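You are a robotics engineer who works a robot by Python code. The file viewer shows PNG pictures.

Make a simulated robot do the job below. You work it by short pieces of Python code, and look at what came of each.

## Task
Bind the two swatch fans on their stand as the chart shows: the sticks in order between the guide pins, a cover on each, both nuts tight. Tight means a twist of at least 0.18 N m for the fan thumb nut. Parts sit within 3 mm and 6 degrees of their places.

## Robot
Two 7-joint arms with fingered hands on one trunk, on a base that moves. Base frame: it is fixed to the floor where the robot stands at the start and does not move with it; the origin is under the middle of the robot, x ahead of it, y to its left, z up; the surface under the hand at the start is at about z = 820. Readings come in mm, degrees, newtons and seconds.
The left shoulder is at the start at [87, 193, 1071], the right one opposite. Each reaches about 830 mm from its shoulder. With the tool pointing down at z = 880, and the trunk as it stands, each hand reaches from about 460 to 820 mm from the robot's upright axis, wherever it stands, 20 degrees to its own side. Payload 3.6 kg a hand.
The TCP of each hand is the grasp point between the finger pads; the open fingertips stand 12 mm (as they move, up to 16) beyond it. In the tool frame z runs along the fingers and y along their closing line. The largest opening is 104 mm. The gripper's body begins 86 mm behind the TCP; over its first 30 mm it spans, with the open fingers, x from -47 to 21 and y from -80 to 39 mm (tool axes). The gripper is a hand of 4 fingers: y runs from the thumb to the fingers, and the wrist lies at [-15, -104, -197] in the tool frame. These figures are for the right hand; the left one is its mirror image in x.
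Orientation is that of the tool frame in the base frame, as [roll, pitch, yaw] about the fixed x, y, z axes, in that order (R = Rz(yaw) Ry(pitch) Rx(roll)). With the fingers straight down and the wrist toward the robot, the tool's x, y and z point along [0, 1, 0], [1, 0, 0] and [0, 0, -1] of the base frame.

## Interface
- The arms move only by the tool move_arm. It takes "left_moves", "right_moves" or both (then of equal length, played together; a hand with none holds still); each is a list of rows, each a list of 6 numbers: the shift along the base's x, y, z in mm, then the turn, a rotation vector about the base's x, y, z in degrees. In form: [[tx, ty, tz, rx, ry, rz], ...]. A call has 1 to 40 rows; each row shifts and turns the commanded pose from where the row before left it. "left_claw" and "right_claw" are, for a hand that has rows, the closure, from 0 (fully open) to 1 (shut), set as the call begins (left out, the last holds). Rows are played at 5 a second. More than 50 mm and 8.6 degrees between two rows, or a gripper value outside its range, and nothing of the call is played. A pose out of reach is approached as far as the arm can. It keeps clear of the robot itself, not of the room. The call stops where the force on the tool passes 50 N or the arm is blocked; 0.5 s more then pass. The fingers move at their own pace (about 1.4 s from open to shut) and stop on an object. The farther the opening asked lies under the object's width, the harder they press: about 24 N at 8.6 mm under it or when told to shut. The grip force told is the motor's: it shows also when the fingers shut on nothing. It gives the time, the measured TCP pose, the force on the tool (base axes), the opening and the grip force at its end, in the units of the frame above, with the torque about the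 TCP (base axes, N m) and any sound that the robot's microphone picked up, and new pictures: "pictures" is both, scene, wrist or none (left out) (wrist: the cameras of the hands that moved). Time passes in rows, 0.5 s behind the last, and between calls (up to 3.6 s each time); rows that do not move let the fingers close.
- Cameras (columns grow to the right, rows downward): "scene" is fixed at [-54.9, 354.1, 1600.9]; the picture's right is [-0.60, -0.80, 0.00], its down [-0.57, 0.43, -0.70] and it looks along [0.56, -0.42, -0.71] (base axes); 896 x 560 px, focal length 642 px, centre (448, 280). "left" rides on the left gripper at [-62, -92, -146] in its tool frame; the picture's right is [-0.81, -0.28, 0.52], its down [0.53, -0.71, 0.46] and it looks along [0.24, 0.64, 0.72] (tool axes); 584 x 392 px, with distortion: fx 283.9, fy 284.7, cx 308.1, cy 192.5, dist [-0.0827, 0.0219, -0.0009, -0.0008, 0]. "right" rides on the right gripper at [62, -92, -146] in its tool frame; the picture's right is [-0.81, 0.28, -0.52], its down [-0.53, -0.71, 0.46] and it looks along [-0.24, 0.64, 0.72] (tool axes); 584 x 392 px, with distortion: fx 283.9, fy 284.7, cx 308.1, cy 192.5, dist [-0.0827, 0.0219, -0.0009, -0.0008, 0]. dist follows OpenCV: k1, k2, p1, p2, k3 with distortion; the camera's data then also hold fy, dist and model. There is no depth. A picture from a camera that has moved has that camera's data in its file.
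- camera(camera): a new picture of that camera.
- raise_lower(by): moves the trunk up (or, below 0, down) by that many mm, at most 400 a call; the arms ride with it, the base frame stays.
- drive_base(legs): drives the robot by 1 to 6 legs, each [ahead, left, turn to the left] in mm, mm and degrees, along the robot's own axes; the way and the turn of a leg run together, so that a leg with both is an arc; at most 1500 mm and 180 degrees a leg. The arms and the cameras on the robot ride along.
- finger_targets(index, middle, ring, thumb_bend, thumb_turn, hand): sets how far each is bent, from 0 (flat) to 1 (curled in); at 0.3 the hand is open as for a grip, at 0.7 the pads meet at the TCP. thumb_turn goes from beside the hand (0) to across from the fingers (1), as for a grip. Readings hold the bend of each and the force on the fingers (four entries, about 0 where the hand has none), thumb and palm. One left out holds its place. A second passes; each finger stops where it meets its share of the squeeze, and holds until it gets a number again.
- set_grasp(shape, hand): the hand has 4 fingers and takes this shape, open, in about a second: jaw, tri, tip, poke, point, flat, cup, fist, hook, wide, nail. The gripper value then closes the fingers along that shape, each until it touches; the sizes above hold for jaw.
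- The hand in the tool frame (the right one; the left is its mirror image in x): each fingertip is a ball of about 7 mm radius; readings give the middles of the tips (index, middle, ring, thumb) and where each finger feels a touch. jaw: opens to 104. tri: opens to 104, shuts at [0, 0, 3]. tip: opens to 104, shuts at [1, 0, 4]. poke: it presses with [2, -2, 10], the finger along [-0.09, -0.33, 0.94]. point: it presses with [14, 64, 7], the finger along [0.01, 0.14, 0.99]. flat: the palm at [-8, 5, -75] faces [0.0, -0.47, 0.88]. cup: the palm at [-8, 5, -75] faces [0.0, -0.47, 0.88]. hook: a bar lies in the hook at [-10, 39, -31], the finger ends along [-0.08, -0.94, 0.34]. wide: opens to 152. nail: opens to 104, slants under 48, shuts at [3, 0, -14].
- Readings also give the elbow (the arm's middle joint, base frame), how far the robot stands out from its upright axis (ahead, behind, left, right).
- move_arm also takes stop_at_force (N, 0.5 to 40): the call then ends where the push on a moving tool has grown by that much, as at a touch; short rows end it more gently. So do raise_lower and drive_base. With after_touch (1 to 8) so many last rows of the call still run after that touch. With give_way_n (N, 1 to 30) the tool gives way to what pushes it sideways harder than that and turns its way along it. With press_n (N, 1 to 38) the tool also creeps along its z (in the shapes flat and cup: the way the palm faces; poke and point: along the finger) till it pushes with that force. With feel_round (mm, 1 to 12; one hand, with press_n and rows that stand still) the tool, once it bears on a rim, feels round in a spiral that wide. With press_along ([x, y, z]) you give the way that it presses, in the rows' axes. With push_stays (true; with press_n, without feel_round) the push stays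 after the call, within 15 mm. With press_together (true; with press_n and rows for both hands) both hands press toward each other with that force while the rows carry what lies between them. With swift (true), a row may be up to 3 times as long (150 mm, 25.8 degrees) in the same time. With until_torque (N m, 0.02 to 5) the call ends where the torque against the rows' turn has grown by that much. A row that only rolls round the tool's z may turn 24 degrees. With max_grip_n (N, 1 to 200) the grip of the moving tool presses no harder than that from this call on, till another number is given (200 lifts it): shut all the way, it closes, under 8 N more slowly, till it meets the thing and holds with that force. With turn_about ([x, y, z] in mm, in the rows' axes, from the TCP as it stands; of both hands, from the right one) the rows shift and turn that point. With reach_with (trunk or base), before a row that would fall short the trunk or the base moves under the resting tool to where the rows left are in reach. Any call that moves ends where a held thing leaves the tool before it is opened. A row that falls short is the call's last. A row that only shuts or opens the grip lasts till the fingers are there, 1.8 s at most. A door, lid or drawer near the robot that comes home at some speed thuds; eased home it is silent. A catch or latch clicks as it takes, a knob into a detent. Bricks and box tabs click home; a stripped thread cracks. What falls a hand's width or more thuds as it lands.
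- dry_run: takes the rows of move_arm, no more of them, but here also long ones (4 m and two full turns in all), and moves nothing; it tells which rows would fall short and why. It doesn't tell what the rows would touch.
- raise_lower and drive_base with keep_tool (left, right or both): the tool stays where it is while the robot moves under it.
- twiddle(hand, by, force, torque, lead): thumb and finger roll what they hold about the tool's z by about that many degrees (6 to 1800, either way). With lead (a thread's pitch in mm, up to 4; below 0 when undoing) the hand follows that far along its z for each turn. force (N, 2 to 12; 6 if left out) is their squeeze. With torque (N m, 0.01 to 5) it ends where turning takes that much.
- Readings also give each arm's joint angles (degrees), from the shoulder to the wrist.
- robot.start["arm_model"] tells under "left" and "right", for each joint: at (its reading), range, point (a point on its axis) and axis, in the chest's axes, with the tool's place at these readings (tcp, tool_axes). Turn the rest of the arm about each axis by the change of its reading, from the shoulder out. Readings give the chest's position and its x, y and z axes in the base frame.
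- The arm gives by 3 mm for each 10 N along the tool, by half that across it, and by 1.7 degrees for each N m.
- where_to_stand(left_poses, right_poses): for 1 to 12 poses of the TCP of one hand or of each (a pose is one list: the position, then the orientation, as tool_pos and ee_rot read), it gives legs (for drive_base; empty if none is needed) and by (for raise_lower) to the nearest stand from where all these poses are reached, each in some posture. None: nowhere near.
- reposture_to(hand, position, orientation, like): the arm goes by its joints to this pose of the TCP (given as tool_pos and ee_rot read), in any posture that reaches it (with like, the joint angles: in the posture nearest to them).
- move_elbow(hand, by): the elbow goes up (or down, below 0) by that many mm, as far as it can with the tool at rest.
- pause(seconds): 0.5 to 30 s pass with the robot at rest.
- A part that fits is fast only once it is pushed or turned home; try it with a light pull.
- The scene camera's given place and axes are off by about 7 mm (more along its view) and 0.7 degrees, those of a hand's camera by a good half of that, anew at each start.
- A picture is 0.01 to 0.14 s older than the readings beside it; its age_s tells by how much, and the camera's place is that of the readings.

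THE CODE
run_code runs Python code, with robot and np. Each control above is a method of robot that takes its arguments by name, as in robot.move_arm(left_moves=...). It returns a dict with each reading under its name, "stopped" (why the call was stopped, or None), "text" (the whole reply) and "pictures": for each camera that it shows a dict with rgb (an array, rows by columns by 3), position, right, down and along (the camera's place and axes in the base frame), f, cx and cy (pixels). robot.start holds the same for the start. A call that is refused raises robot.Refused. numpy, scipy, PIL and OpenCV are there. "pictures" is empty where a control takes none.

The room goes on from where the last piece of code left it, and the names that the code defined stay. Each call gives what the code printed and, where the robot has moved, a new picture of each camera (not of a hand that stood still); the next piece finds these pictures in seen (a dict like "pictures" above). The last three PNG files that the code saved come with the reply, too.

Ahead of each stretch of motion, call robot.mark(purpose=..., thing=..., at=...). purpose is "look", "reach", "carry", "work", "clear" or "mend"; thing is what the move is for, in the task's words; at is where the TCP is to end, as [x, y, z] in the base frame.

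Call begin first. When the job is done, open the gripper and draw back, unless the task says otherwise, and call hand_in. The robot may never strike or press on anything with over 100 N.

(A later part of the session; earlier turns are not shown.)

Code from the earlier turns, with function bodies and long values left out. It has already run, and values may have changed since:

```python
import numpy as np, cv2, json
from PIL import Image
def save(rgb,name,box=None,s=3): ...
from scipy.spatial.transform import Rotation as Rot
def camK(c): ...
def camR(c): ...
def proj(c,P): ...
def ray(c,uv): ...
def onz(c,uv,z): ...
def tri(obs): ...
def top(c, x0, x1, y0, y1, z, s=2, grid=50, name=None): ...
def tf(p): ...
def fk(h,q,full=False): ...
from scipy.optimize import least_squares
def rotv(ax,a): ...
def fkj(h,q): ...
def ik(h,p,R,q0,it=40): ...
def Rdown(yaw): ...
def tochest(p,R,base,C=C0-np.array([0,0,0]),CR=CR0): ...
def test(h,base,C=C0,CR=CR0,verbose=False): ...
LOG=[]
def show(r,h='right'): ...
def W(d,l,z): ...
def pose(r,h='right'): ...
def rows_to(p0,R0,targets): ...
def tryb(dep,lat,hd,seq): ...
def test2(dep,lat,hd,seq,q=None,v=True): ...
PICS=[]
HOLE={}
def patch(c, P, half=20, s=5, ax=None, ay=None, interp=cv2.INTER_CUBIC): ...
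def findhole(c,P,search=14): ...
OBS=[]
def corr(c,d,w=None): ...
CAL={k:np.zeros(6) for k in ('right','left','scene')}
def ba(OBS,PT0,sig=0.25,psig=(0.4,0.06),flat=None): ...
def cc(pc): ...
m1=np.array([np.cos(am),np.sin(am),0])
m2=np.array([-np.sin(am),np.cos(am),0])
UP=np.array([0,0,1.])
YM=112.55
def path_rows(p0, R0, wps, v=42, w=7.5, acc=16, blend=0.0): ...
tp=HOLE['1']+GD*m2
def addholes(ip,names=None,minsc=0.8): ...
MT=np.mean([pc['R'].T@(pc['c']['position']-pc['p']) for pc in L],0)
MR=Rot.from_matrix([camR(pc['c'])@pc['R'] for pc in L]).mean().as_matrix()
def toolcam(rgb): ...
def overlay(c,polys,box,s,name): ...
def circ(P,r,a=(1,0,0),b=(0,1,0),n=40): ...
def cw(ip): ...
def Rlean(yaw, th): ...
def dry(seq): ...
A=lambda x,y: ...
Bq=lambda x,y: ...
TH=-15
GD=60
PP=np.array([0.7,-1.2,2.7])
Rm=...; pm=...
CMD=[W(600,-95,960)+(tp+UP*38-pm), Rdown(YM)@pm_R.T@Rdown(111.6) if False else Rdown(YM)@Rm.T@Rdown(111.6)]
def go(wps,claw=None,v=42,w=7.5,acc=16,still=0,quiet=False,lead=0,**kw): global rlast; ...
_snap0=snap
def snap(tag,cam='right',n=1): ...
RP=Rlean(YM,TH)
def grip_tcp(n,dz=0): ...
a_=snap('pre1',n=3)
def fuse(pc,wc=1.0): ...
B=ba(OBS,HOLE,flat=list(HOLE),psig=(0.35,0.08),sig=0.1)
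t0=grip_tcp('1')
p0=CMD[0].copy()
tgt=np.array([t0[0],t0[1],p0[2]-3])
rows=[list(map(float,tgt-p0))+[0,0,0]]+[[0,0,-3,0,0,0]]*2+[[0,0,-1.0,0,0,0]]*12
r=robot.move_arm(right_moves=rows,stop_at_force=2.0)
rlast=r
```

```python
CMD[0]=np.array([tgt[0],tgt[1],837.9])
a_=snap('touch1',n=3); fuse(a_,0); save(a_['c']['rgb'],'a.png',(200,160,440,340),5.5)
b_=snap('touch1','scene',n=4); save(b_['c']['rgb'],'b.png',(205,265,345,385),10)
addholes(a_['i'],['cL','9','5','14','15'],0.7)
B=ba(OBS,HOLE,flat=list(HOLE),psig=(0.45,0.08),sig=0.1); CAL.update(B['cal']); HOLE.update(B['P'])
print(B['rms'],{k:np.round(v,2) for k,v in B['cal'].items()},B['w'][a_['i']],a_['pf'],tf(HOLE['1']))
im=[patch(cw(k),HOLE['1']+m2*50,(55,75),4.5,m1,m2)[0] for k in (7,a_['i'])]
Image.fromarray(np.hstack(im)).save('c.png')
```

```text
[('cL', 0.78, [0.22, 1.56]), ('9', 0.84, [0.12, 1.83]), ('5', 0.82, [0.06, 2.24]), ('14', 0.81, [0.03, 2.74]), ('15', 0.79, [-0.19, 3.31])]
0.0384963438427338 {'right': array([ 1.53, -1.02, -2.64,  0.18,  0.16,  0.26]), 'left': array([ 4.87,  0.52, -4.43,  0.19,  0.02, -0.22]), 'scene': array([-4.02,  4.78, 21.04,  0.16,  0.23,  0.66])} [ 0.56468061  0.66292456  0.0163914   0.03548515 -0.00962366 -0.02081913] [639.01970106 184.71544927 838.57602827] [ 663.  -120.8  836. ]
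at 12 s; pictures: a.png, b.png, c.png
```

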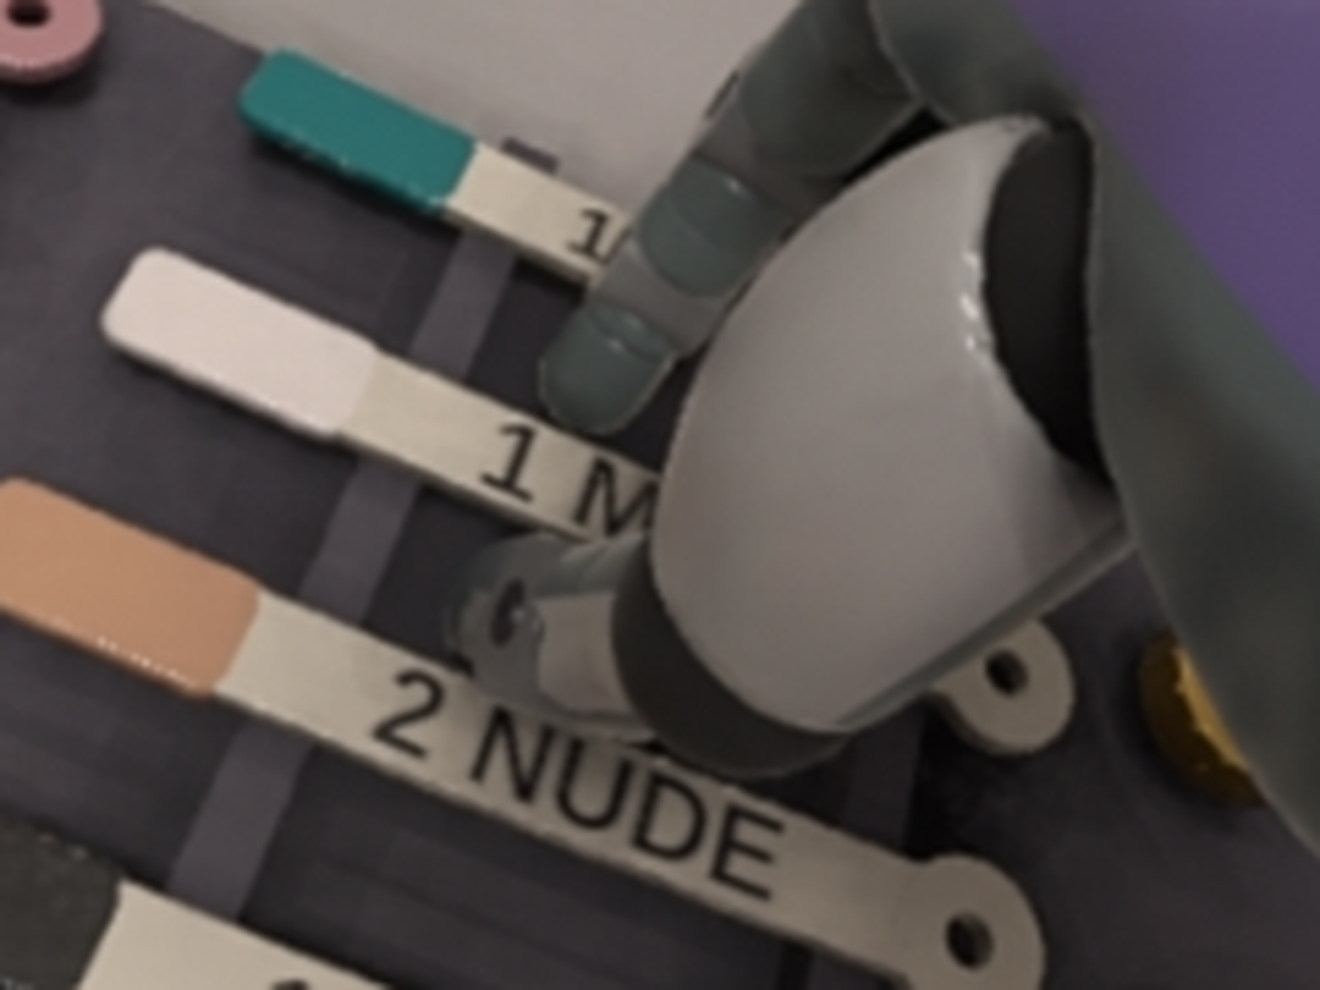

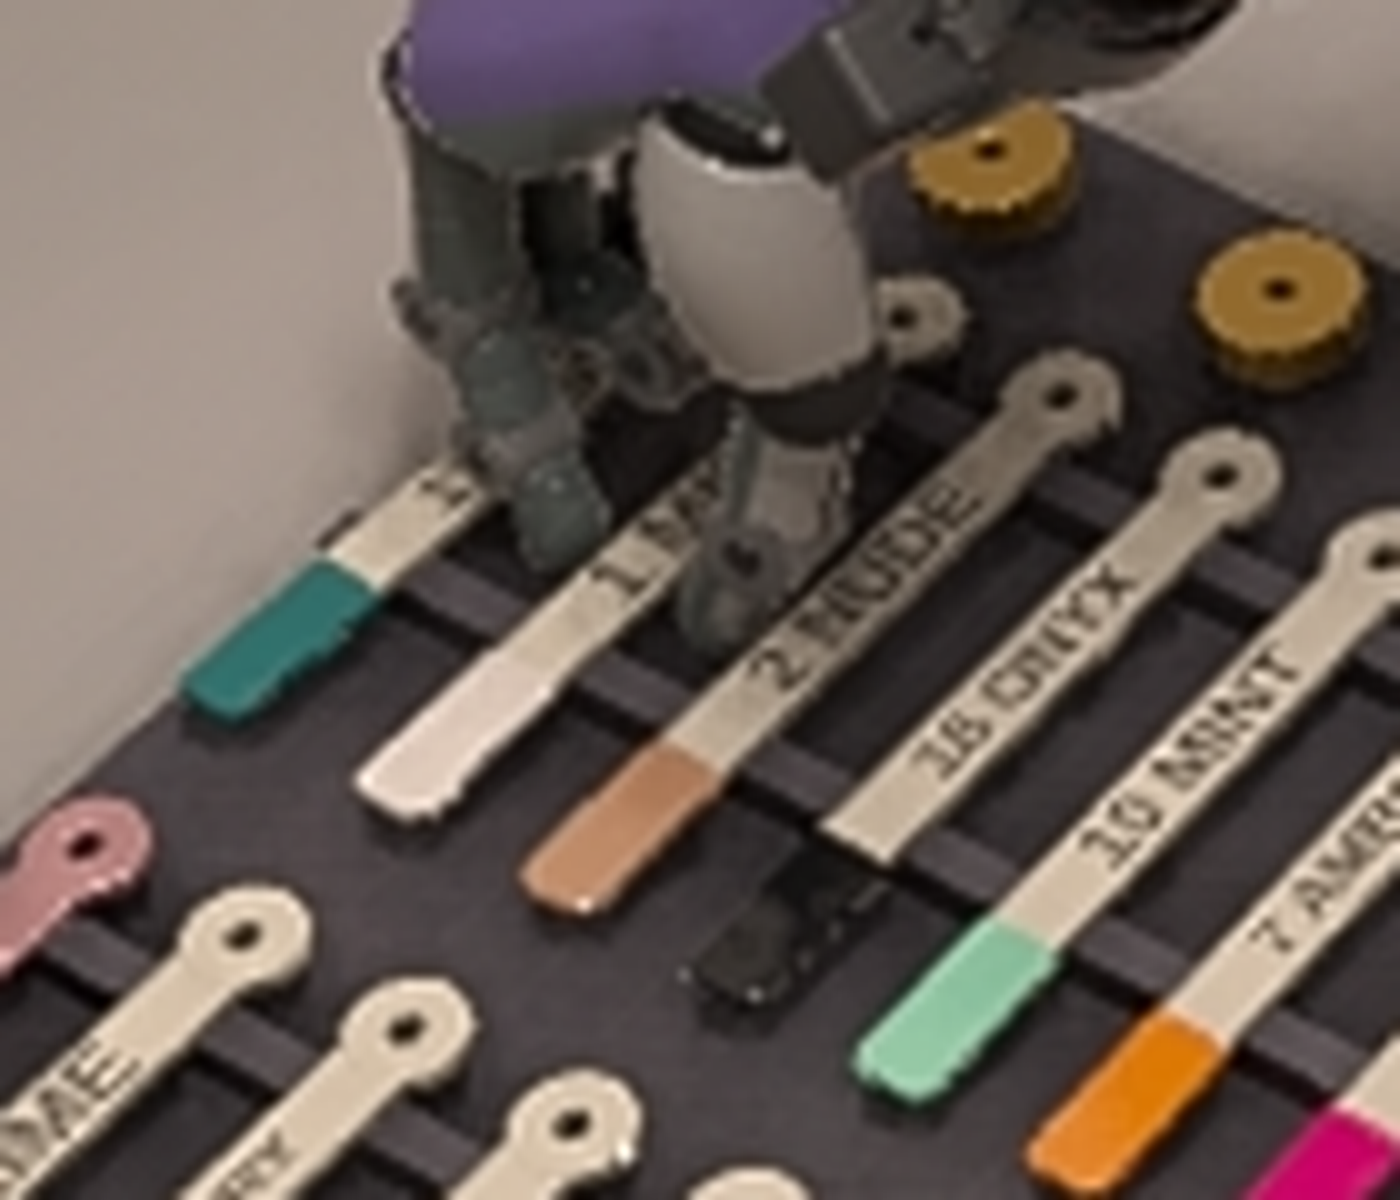

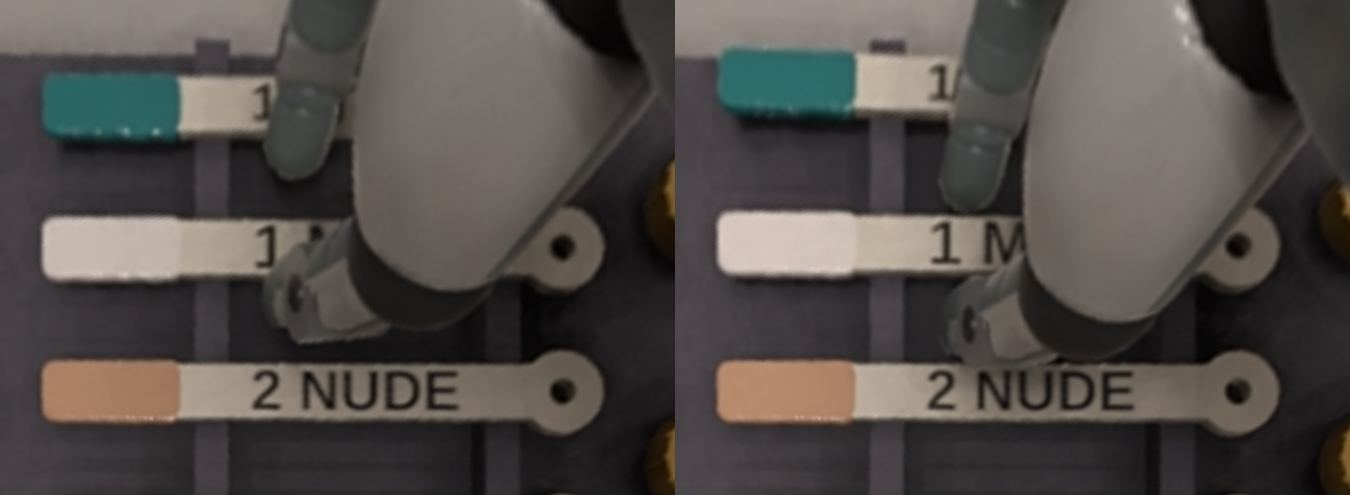

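```python
l_=snap('touch1','left',n=4)
save(l_['c']['rgb'],'a.png',(470,30,584,140),11)
addholes(l_['i'],['cL','9','5','14','15','12'],0.7)
addholes(b_['i'],['cL','9','5','14','15','12','6','8','13','16','10','7','4','cR','3'],0.7)
B=ba(OBS,HOLE,flat=list(HOLE),psig=(0.45,0.08),sig=0.1); CAL.update(B['cal']); HOLE.update(B['P'])
print(B['rms'],{k:np.round(v,2) for k,v in B['cal'].items()},tf(HOLE['1']))
def sph(c,P,r):
    v=P-c['position']; v=v/np.linalg.norm(v); a=np.cross(v,[0,0,1]); a/=np.linalg.norm(a); return circ(P,r,a,np.cross(v,a))
pt=a_['pf']+B['w'][a_['i']][:3]; Rt=a_['Rf']
tips=[pt+Rt@np.array(t) for t in ([1,15.6,3.7],[0,-17.3,2.7])]
print([ (np.round([(t-HOLE['1'])@m1,(t-HOLE['1'])@m2,t[2]],1)) for t in tips])
cl=cw(l_['i']); cs=cw(b_['i']); cr=cw(a_['i'])
i1=overlay(cl,[(sph(cl,t,7),(0,255,0)) for t in tips],(500,55,560,115),11,None)
i2=overlay(cs,[(sph(cs,t,7),(0,255,0)) for t in tips],(240,290,300,350),11,None)
Image.fromarray(np.hstack([i1,i2])).save('b.png')
overlay(cr,[(sph(cr,t,7),(0,255,0)) for t in tips],(260,200,350,300),10,'c.png');
```

```text
[('cL', 0.83, [-0.52, -0.05]), ('9', 0.84, [-0.55, -0.03]), ('5', 0.84, [-0.51, -0.03]), ('14', 0.85, [-0.66, 0.01]), ('15', 0.85, [-0.62, -0.06]), ('12', 0.85, [-0.74, -0.01])]
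[('16', 0.84, [0.09, -0.03]), ('10', 0.84, [0.15, -0.08]), ('7', 0.86, [0.08, -0.02]), ('4', 0.85, [0.08, -0.07]), ('cR', 0.86, [0.01, 0.07]), ('3', 0.85, [0.05, -0.04]), ('cL', 0.8, [0.02, -0.09]), ('9', 0.86, [0.01, -0.08]), ('5', 0.86, [0.01, -0.06]), ('14', 0.85, [0.04, -0.06]), ('15', 0.86, [-0.0, -0.04]), ('12', 0.85, [0.08, -0.08]), ('6', 0.84, [0.12, -0.06]), ('8', 0.85, [0.0, -0.09]), ('13', 0.85, [-0.03, -0.11])]
0.03746040937987084 {'right': array([ 1.46, -0.93, -2.76,  0.18,  0.16,  0.25]), 'left': array([ 4.89,  0.61, -4.56,  0.2 , -0.  , -0.22]), 'scene': array([-3.95,  5.21, 20.99,  0.15,  0.23,  0.67])} [ 662.9 -120.7  836. ]
[array([ 16.6,  59.6, 835.3]), array([-16.3,  58.3, 835.9])]
at 12 s; pictures: a.png, b.png, c.png
```

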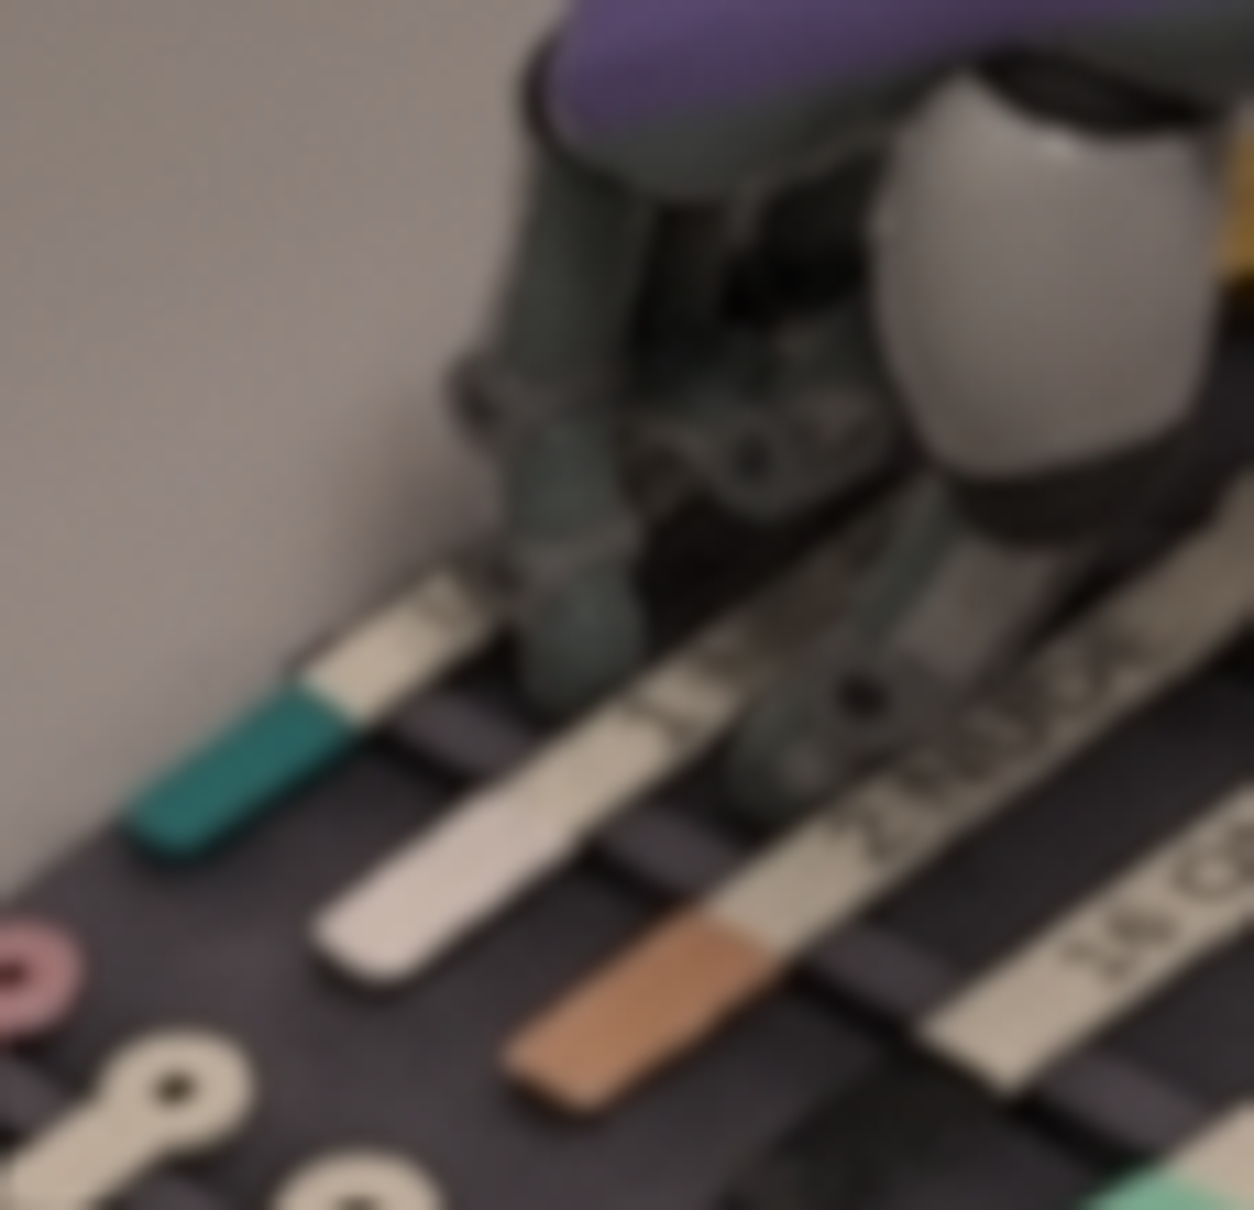

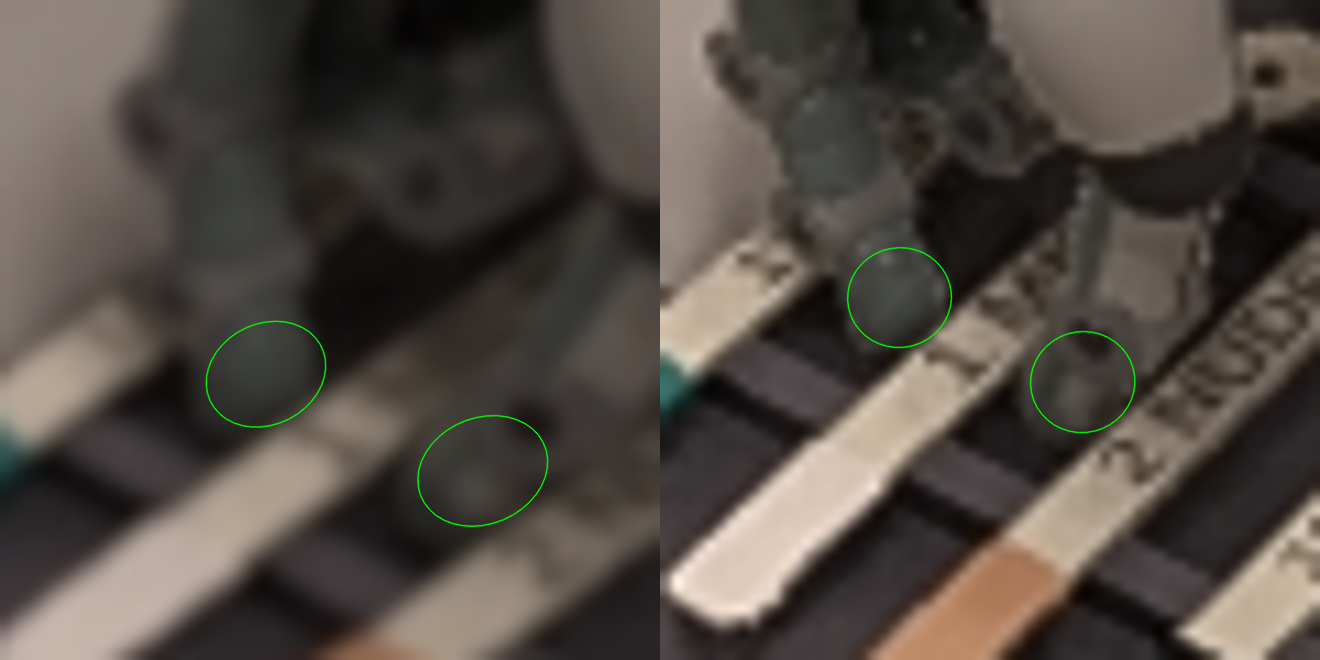

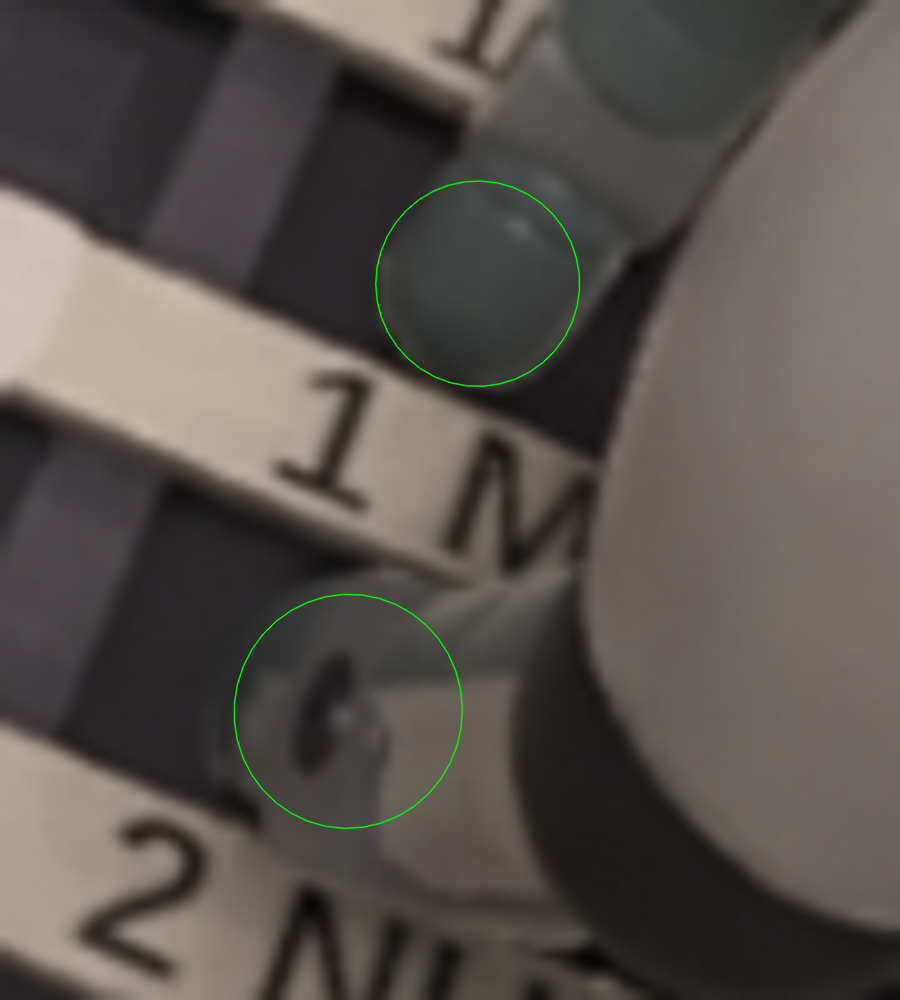

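```python
def ba(OBS,PT0,sig=0.1,psig=(0.45,0.08),flat=None,extra=None,freef=False):
    names=sorted({o[1] for o in OBS}); ips=sorted({o[0] for o in OBS})
    cams=['right','left','scene']
    x0=np.r_[np.concatenate([CAL[k] for k in cams]),np.zeros(6*len(ips)),np.concatenate([PT0[n] for n in names]),np.zeros(3)]
    grp={ip:([names.index(o[1]) for o in OBS if o[0]==ip],np.array([o[2] for o in OBS if o[0]==ip]),np.array([o[3] if len(o)>3 else sig for o in OBS if o[0]==ip])) for ip in ips}
    def f(x):
        cal=x[:18].reshape(3,6); w=x[18:18+6*len(ips)].reshape(-1,6); P=x[18+6*len(ips):-3].reshape(-1,3); res=[]; C={}
        for k,ip in enumerate(ips):
            pc=PICS[ip]; j=cams.index(pc['cam']); c=corr(pc['c'],cal[j],w[k]); c['f']=c['f']*(1+x[-3+j]); 
            if 'fy' in c: c['fy']=c['fy']*(1+x[-3+j])
            C[ip]=c
            res.append(((proj(c,P[grp[ip][0]])-grp[ip][1])/grp[ip][2][:,None]).ravel())
        res.append((cal[:2]/np.r_[2.5,2.5,5,[.3]*3]).ravel()); res.append(cal[2]/np.r_[6,6,15,[.6]*3])
        res.append((w/np.r_[[psig[0]]*3,[psig[1]]*3]).ravel()); res.append(x[-3:]/(0.02 if freef else 1e-5))
        if flat:
            z=P[[names.index(n) for n in flat if n in names],2]; res.append((z-z.mean())/0.1)
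        if extra: res.append(extra(C,dict(zip(ips,w)),dict(zip(names,P))))
        return np.concatenate(res)
    s=least_squares(f,x0,loss='soft_l1',f_scale=2,x_scale='jac'); x=s.x
    cov=np.linalg.inv(s.jac.T@s.jac); sd=np.sqrt(np.diag(cov))
    P=x[18+6*len(ips):-3].reshape(-1,3)
    return dict(cal=dict(zip(cams,x[:18].reshape(3,6))),calsd=sd[:18].reshape(3,6),w=dict(zip(ips,x[18:18+6*len(ips)].reshape(-1,6))),P=dict(zip(names,P)),Psd=dict(zip(names,sd[18+6*len(ips):-3].reshape(-1,3))),rms=np.sqrt(np.mean((s.fun[:2*len(OBS)]*sig)**2)),f=x[-3:],fsd=sd[-3:],fun=s.fun,cost=s.cost)
iR,iS,iL=a_['i'],b_['i'],l_['i']
def extra(C,w,P):
    t=PICS[iR]['pf']+w[iR][:3]+PICS[iR]['Rf']@np.array([1,15.6,3.7])
    return np.r_[(proj(C[iR],t)-[306.8,228.0])/1.0,(proj(C[iL],t)-[500+243/11-.5,55+383/11-.5])/0.7,(proj(C[iS],t)-[240+229/11-.5,290+304/11-.5])/0.6,(t[2]-7-(P['1'][2]-11.3))/0.8]
for ff in (True,False):
    B=ba(OBS,HOLE,flat=list(HOLE),extra=extra,freef=ff)
    print(B['cost'],B['rms'],{k:np.round(v,2) for k,v in B['cal'].items()},B['f'],B['fsd'],tf(B['P']['1']),tf(B['P']['3']),np.round(B['fun'][-7:],1))
    for ip,w in B['w'].items(): print(ip,np.round(w,2))
CAL.update(B['cal']); HOLE.update(B['P'])
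pt=a_['pf']+B['w'][iR][:3]; print(pt,CMD[0])
print([np.round([(t-HOLE['1'])@m1,(t-HOLE['1'])@m2,t[2]-HOLE['1'][2]],1) for t in [pt+Rt@np.array(t) for t in ([1,15.6,3.7],[0,-17.3,2.7])]])
```

```text
28.263254887353984 0.036613430041254585 {'right': array([ 1.74, -1.34, -6.13,  0.29,  0.11,  0.19]), 'left': array([ 3.7 , -0.18, -6.28,  0.24, -0.02, -0.34]), 'scene': array([-3.15,  3.83, 11.68,  0.18,  0.19,  0.6 ])} [-0.00183405 -0.0050732   0.0077927 ] [0.00183539 0.00288372 0.0075764 ] [ 660.3 -120.4  839.3] [ 436.9 -123.2  839.3] [-0.  -0.7  0.8  0.1  0.2  0.4  0.4]
0 [-0.21 -0.11 -0.02 -0.03  0.07 -0.06]
1 [ 0.11  0.06 -0.03  0.03 -0.02 -0.02]
2 [ 0.08  0.16 -0.17  0.   -0.03  0.04]
3 [-0.1  -0.13  0.02 -0.    0.01  0.  ]
4 [-0.06 -0.39  0.22 -0.    0.01 -0.01]
5 [ 0.01 -0.02 -0.    0.    0.    0.  ]
6 [-0.17 -0.13  0.22 -0.03  0.02  0.06]
7 [ 0.01 -0.12 -0.32  0.01 -0.01 -0.02]
8 [ 0.36  1.02  0.1   0.06 -0.01 -0.01]
9 [-0.    0.03 -0.02 -0.    0.    0.01]
10 [-0.01 -0.06 -0.01 -0.02  0.02  0.01]
30.405532987730357 0.038122206861751336 {'right': array([ 1.66, -1.  , -6.57,  0.2 ,  0.1 ,  0.24]), 'left': array([ 4.49,  0.79, -7.86,  0.15,  0.  , -0.24]), 'scene': array([-2.96,  4.56, 19.18,  0.13,  0.2 ,  0.63])} [-0.00000002 -0.00000005  0.00000001] [0.00001 0.00001 0.00001] [ 660.4 -120.3  839.4] [ 436.9 -123.4  839.4] [ 0.  -0.8  0.8  0.1  0.2  0.4  0.3]
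0 [-0.21 -0.08  0.02 -0.02  0.06 -0.07]
1 [ 0.09  0.2   0.09  0.03 -0.03 -0.01]
2 [-0.05  0.13 -0.18  0.   -0.03  0.03]
3 [-0.08 -0.24 -0.08 -0.01  0.01  0.01]
4 [-0.13 -0.44  0.21 -0.    0.   -0.01]
5 [ 0.04 -0.01  0.    0.    0.    0.  ]
6 [-0.12 -0.13  0.2  -0.03  0.01  0.06]
7 [ 0.09 -0.09 -0.3  -0.   -0.   -0.  ]
8 [ 0.43  1.03  0.1   0.06 -0.01 -0.01]
9 [-0.03  0.03 -0.03 -0.01  0.    0.01]
10 [-0.   -0.09 -0.04 -0.02  0.02 -0.  ]
[639.44955573 185.74269616 838.67744486] [639.40214851 186.17691444 837.9       ]
[array([19.1, 59.5, -4. ]), array([-13.8,  58.3,  -3.4])]
at 12 s; pictures: none, as the robot has not moved
```

```python
PP=np.array([0.5,-0.6,3.2])
def grip_tcp(n,dz=0): return HOLE[n]+GD*m2+UP*(-1.7+dz)-RP@PP
print(grip_tcp('1')-pt)
CMD[0]=pt.copy()
r=go([(grip_tcp('1'),RP)])
a_=snap('at1',n=3); fuse(a_,1)
r=robot.move_arm(right_moves=[[0]*6],right_claw=1.0,max_grip_n=6); rlast=r; show(r)
b_=snap('grip1',n=3); fuse(b_,1)
Image.fromarray(np.vstack([np.array(Image.fromarray(x['c']['rgb']).crop((200,180,420,320)).resize((1100,700),Image.LANCZOS)) for x in (a_,b_)])).save('a.png')
```

```text
[-3.0725582  -0.09611339  2.0170454 ]
t 12.5 stop None pos [636.3, 186.3, 841.3] rot [179.7, -14.7, 112.8] F [-0.4, -0.2, 0.3] T [0.04, 0.01, 0.02] w 18.4 gf 0.1 ff [0.0, 0.1, 0.1, 0.0, 0.1, 0.1]
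  tips [[1.0, 15.9, 3.8], [-9.1, -4.4, -47.9], [-25.8, -7.4, -54.4], [0.4, -17.0, 3.2]] bend [0.62, 0.93, 0.95, 0.63, 1.0] q [107.3, 24.4, -72.1, 81.6, 52.8, -63.8, 56.3]
  rows 1 err [-0.08  0.65  0.61] [-0.17 -0.38  0.17] elbow [440.3, -175.4, 995.6]
t 13.8 stop None pos [636.4, 186.3, 841.2] rot [179.8, -14.7, 112.7] F [0.0, -0.2, -0.9] T [-0.01, 0.0, -0.01] w 8.3 gf 6.3 ff [5.0, 0.0, 0.1, 0.1, 5.0, 0.0]
  tips [[0.8, 9.4, 3.4], [-9.4, -4.3, -52.6], [-23.9, -6.9, -60.8], [0.0, -11.5, 2.0]] bend [0.67, 0.96, 0.99, 0.66, 1.0] q [107.3, 24.4, -72.1, 81.6, 52.8, -63.8, 56.2]
at 14 s; pictures: scene, right, a.png
```

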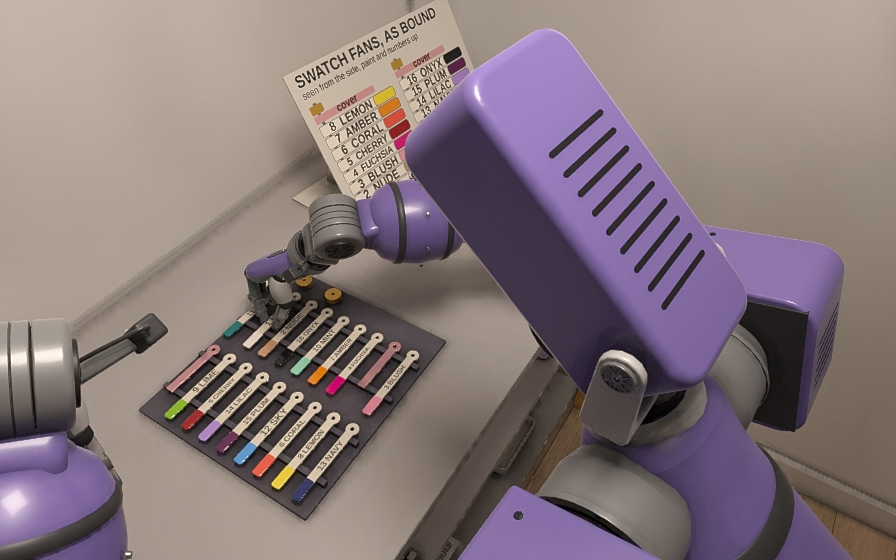

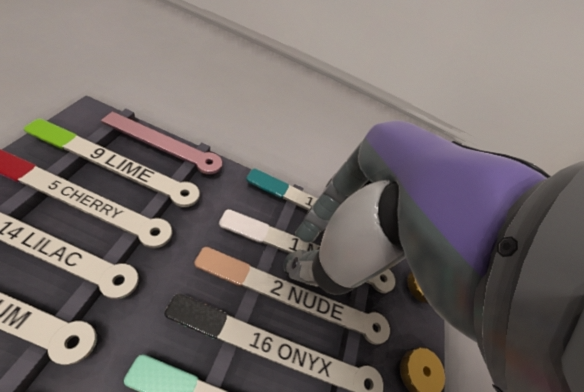

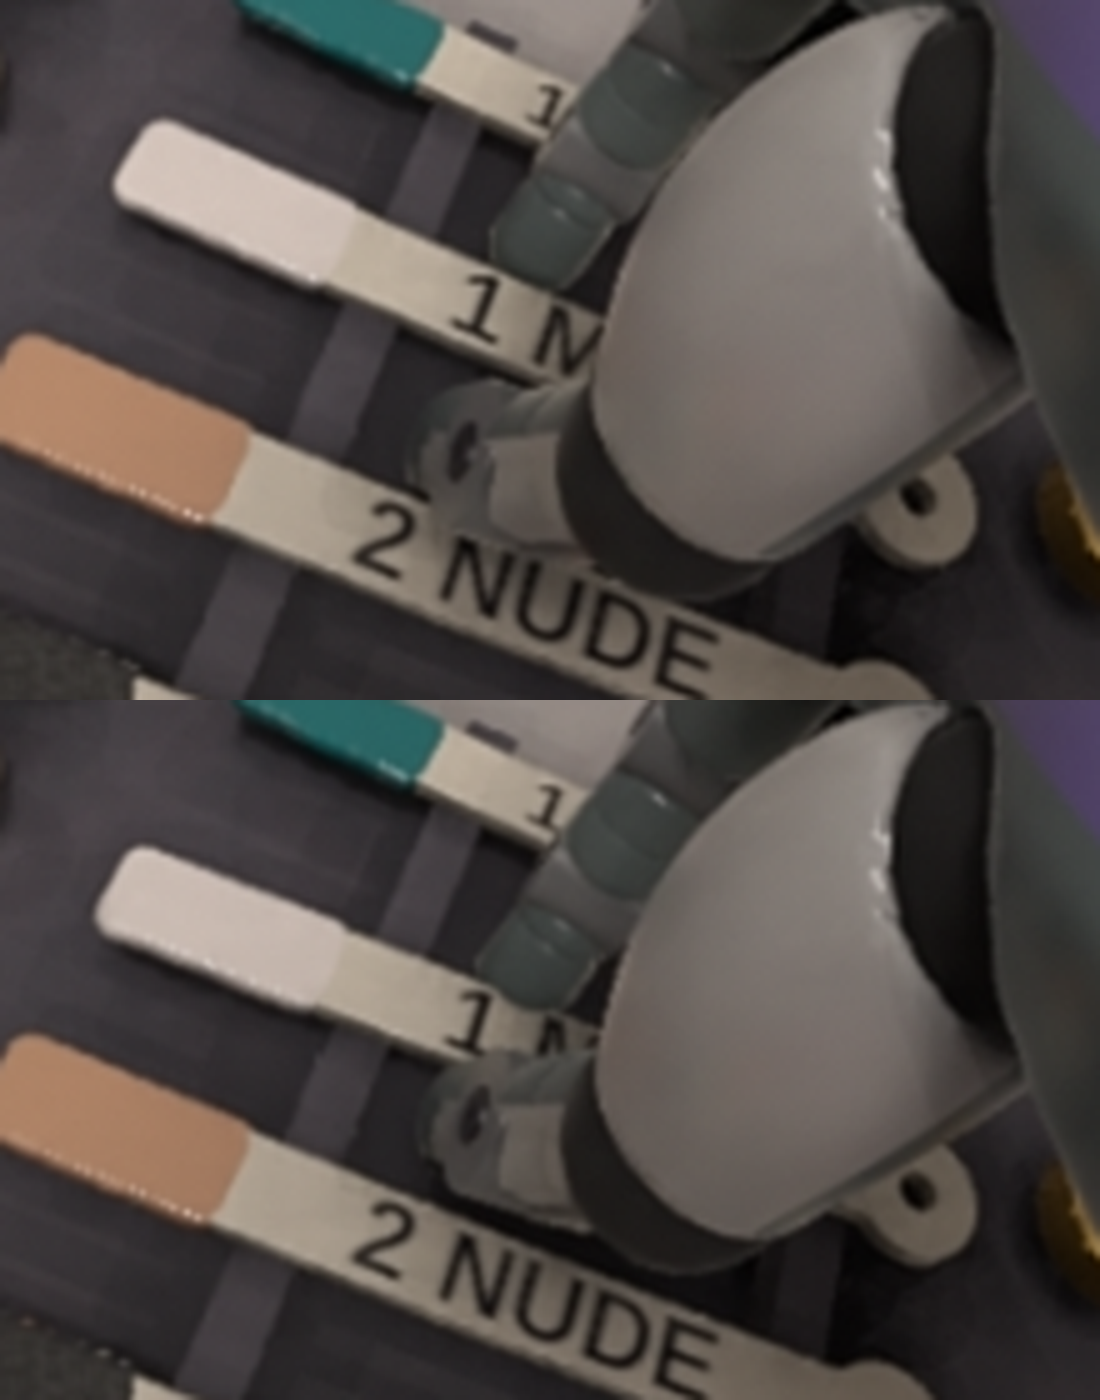

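```python
iAt,iGrip=a_['i'],b_['i']
robot.mark(purpose='carry',thing='stick 1 MILK',at=[float(x) for x in W(411,-444,845)])
r=go([(CMD[0]+UP*30,RP)],v=15,acc=6)
c_=snap('lift1',n=4); fuse(c_,1); iLift=c_['i']
l_=snap('lift1','left',n=4)
Image.fromarray(np.vstack([np.array(Image.fromarray(x['c']['rgb']).crop((200,180,420,320)).resize((1100,700),Image.LANCZOS)) for x in (b_,c_)])).save('a.png')
save(l_['c']['rgb'],'b.png',(470,20,584,130),10)
```

```text
t 15.3 stop None pos [636.4, 185.3, 871.0] rot [179.8, -14.7, 112.7] F [0.2, 0.3, -0.1] T [-0.04, 0.0, 0.02] w 8.3 gf 6.1 ff [4.9, 0.0, 0.0, 0.1, 4.9, 0.0]
  tips [[0.8, 9.4, 3.4], [-9.4, -1.9, -58.9], [-24.6, -3.2, -66.0], [0.0, -11.5, 2.0]] bend [0.67, 1.0, 1.0, 0.66, 1.0] q [109.8, 24.4, -70.4, 82.1, 54.9, -67.0, 55.4]
  rows 5 err [ 0.02 -0.35  0.31] [-0.2  -0.29  0.1 ] elbow [446.2, -174.2, 1011.0]
at 15 s; pictures: scene, right, a.png, b.png
```

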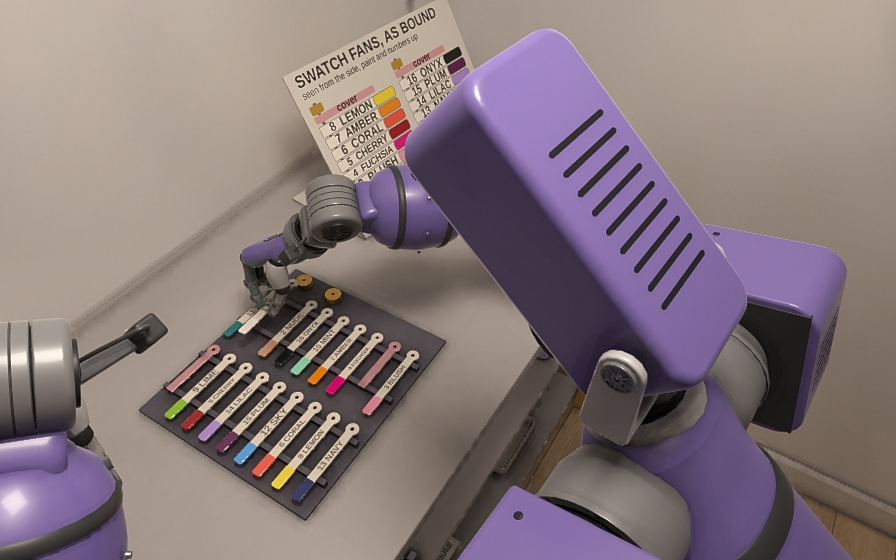

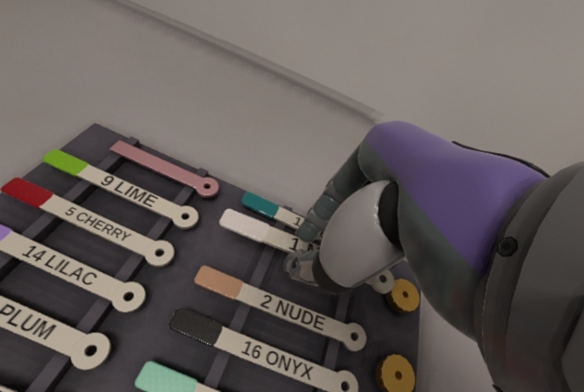

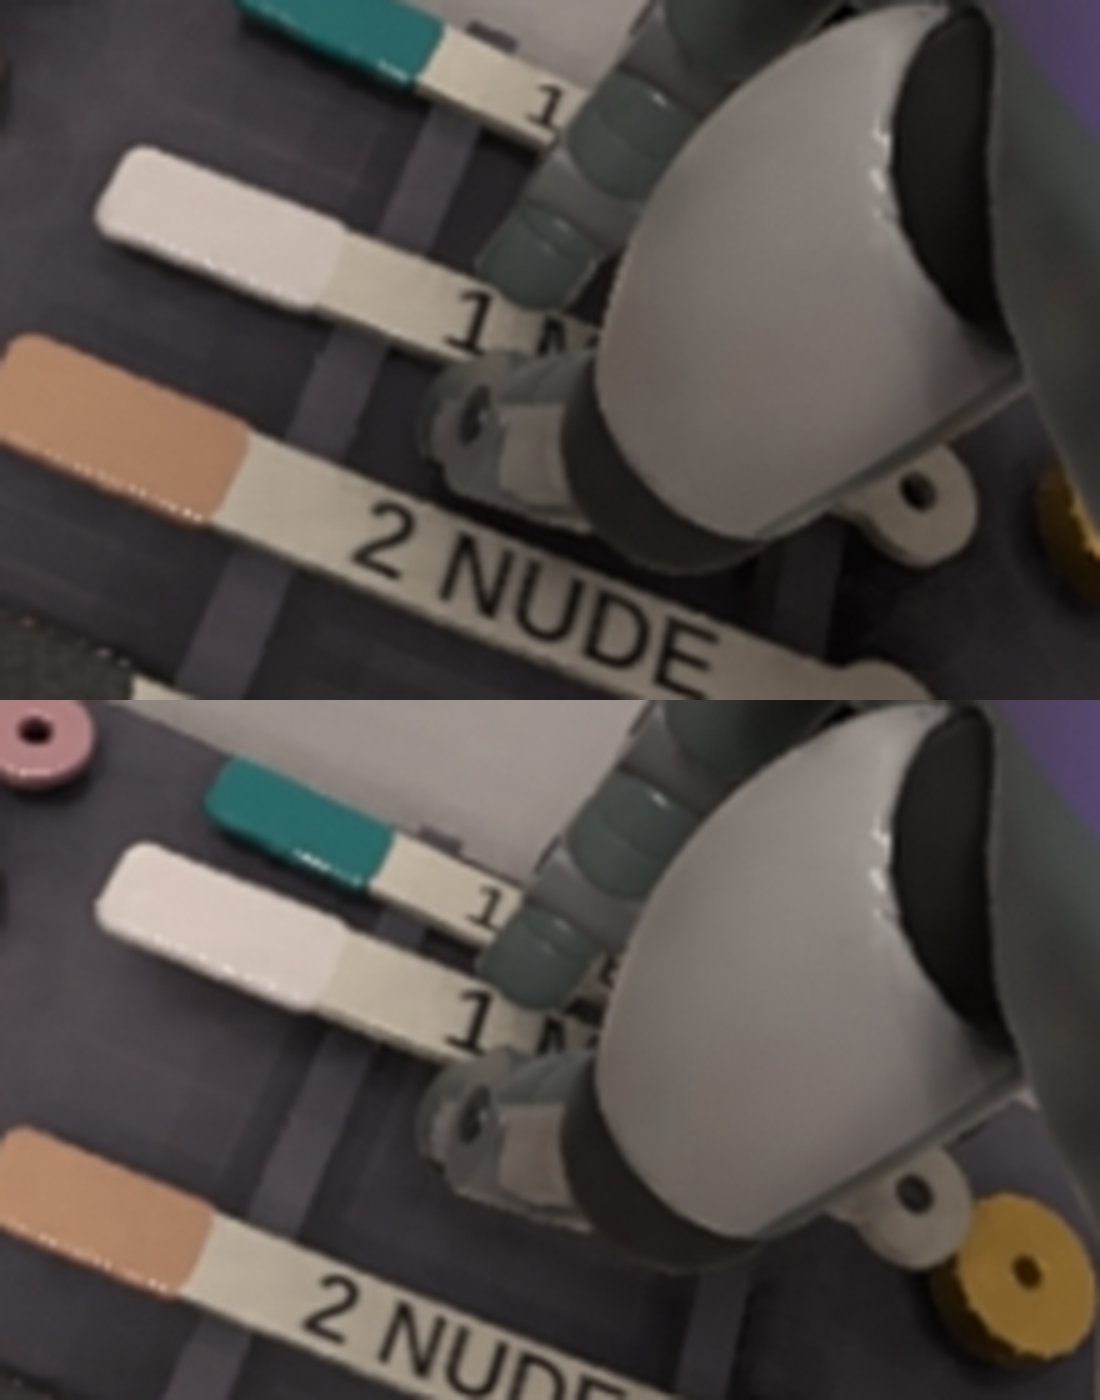

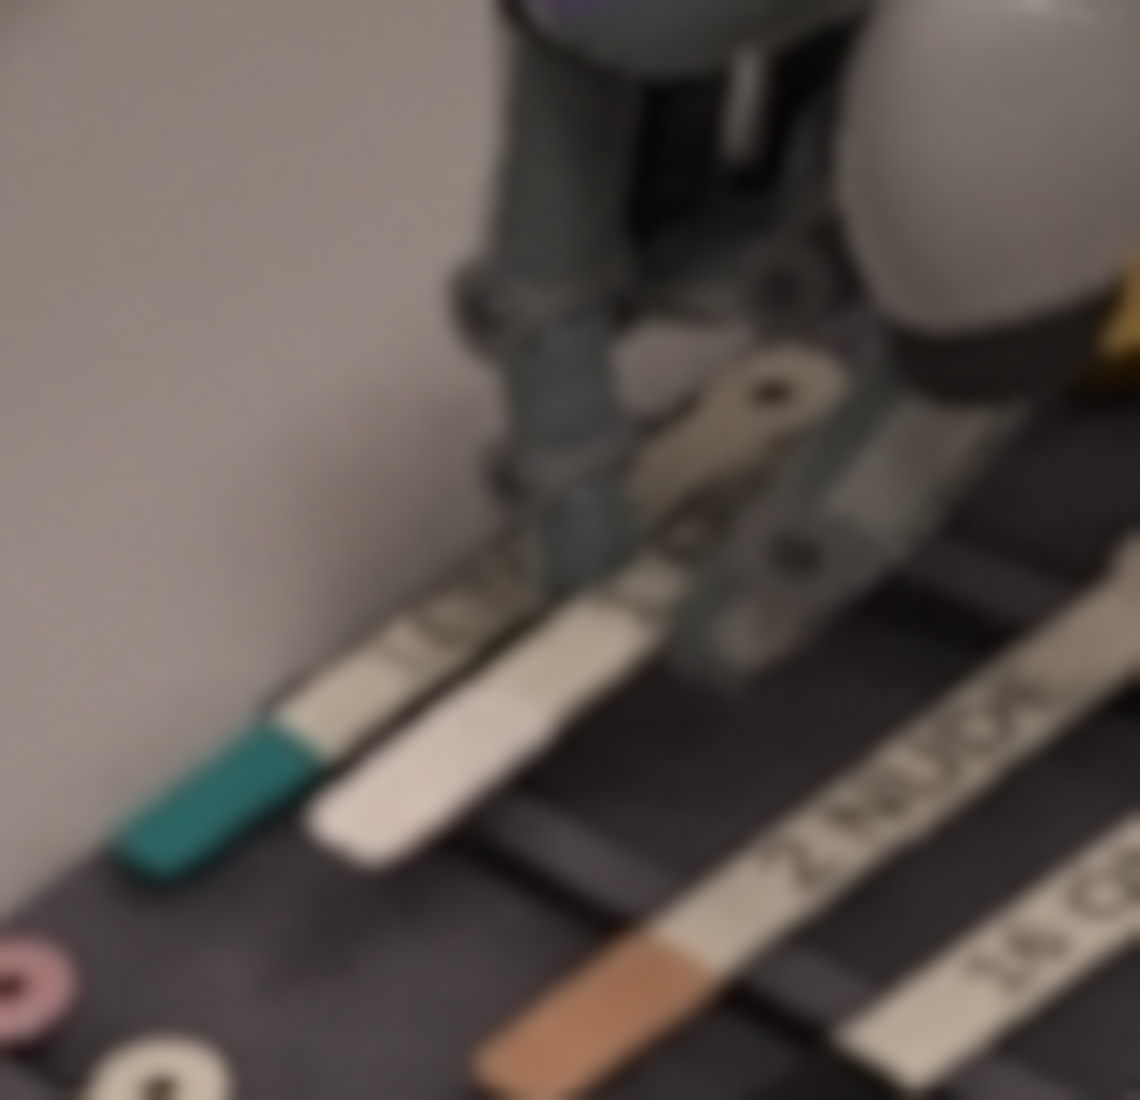

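```python
c0,c2=cw(0),cw(2)
U0=lambda x,y:(235+x/9-.5,205+y/9-.5); U2=lambda x,y:(295+x/12-.5,305+y/12-.5)
for nm,a,b in [('postW base',U0(318,305),U2(425,310)),('postW top',U0(418,236),U2(585,287)),('postC base',U0(665,375),U2(845,483)),('pin1 base',U0(255,690),U2(255,875)),('pin1 top',U0(335,645),U2(400,880)),('pin2 base',U0(350,700),U2(375,912)),('pin2 top',U0(428,660),U2(515,920))]:
    P,e=tri([(c0,a),(c2,b)]); print(nm,tf(P),e)
for z in (828,832,836):
    print(z,[tf(onz(c0,u,z)) for u in (U0(172,116),U0(98,1020),U0(825,1055))],tf(onz(c2,U2(1020,322),z)))
```

```text
postW base [ 465.9 -440.9  836.3] [array([ 0.08, -0.09]), array([-0.1 ,  0.08])]
postW top [ 468.3 -445.8  868.6] [array([-0.39,  0.43]), array([ 0.48, -0.36])]
postC base [ 464.9 -522.   834.3] [array([ 0.12, -0.14]), array([-0.15,  0.12])]
pin1 base [ 390.9 -432.2  832.3] [array([ 0.03, -0.04]), array([-0.04,  0.03])]
pin1 top [ 391.7 -433.2  864.3] [array([-0.06,  0.08]), array([ 0.08, -0.07])]
pin2 base [ 390.7 -450.8  833.4] [array([ 0.1 , -0.12]), array([-0.12,  0.11])]
pin2 top [ 391.2 -451.6  863.8] [array([ 0.02, -0.03]), array([-0.03,  0.02])]
828 [array([ 503.8, -411.2,  828. ]), array([ 333.7, -407.4,  828. ]), array([ 331.6, -556.4,  828. ])] [ 500.9 -560.7  828. ]
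832 [array([ 501.8, -409.7,  832. ]), array([ 333.2, -406. ,  832. ]), array([ 331.1, -553.7,  832. ])] [ 499.5 -557.   832. ]
836 [array([ 499.8, -408.3,  836. ]), array([ 332.7, -404.5,  836. ]), array([ 330.6, -550.9,  836. ])] [ 498.  -553.4  836. ]
at 15 s; pictures: none, as the robot has not moved
```

```python
HT0=RP.T@(HOLE['1']-grip_tcp('1')); print(HT0)
YS=201.0; RS=Rlean(YS,TH)
def tcp_for_hole(Hw,R,HT=None): return np.array(Hw)-R@(HT0 if HT is None else HT)
t1=tcp_for_hole(W(466,-375,930),RS)
mid=(CMD[0]+t1)/2; mid[2]=925
r=go([(mid,Rlean((YM+YS)/2,TH)),(t1,RS)])
a_=snap('stand1',n=4); fuse(a_,1); iS1=a_['i']; save(a_['c']['rgb'],'a.png',(150,180,480,392),4.2)
```

```text
[-57.0155572   -0.6        -13.97121661]
t 18.8 stop None pos [515.2, -198.9, 931.7] rot [179.9, -15.0, -158.9] F [0.3, -0.8, -0.9] T [0.0, 0.0, 0.01] w 8.3 gf 5.8 ff [4.7, 0.0, 0.0, 0.0, 4.8, 0.1]
  tips [[0.8, 9.4, 3.4], [-9.4, -1.9, -58.9], [-24.6, -3.2, -66.0], [0.7, -12.5, 3.5]] bend [0.67, 1.0, 1.0, 0.66, 1.0] q [102.9, 65.8, -51.1, 82.1, 120.3, -110.8, -63.2]
  rows 15 err [-1.12 -1.31  0.44] [0.09 0.03 0.07] elbow [360.1, -379.9, 1035.1]
at 19 s; pictures: scene, right, a.png
```

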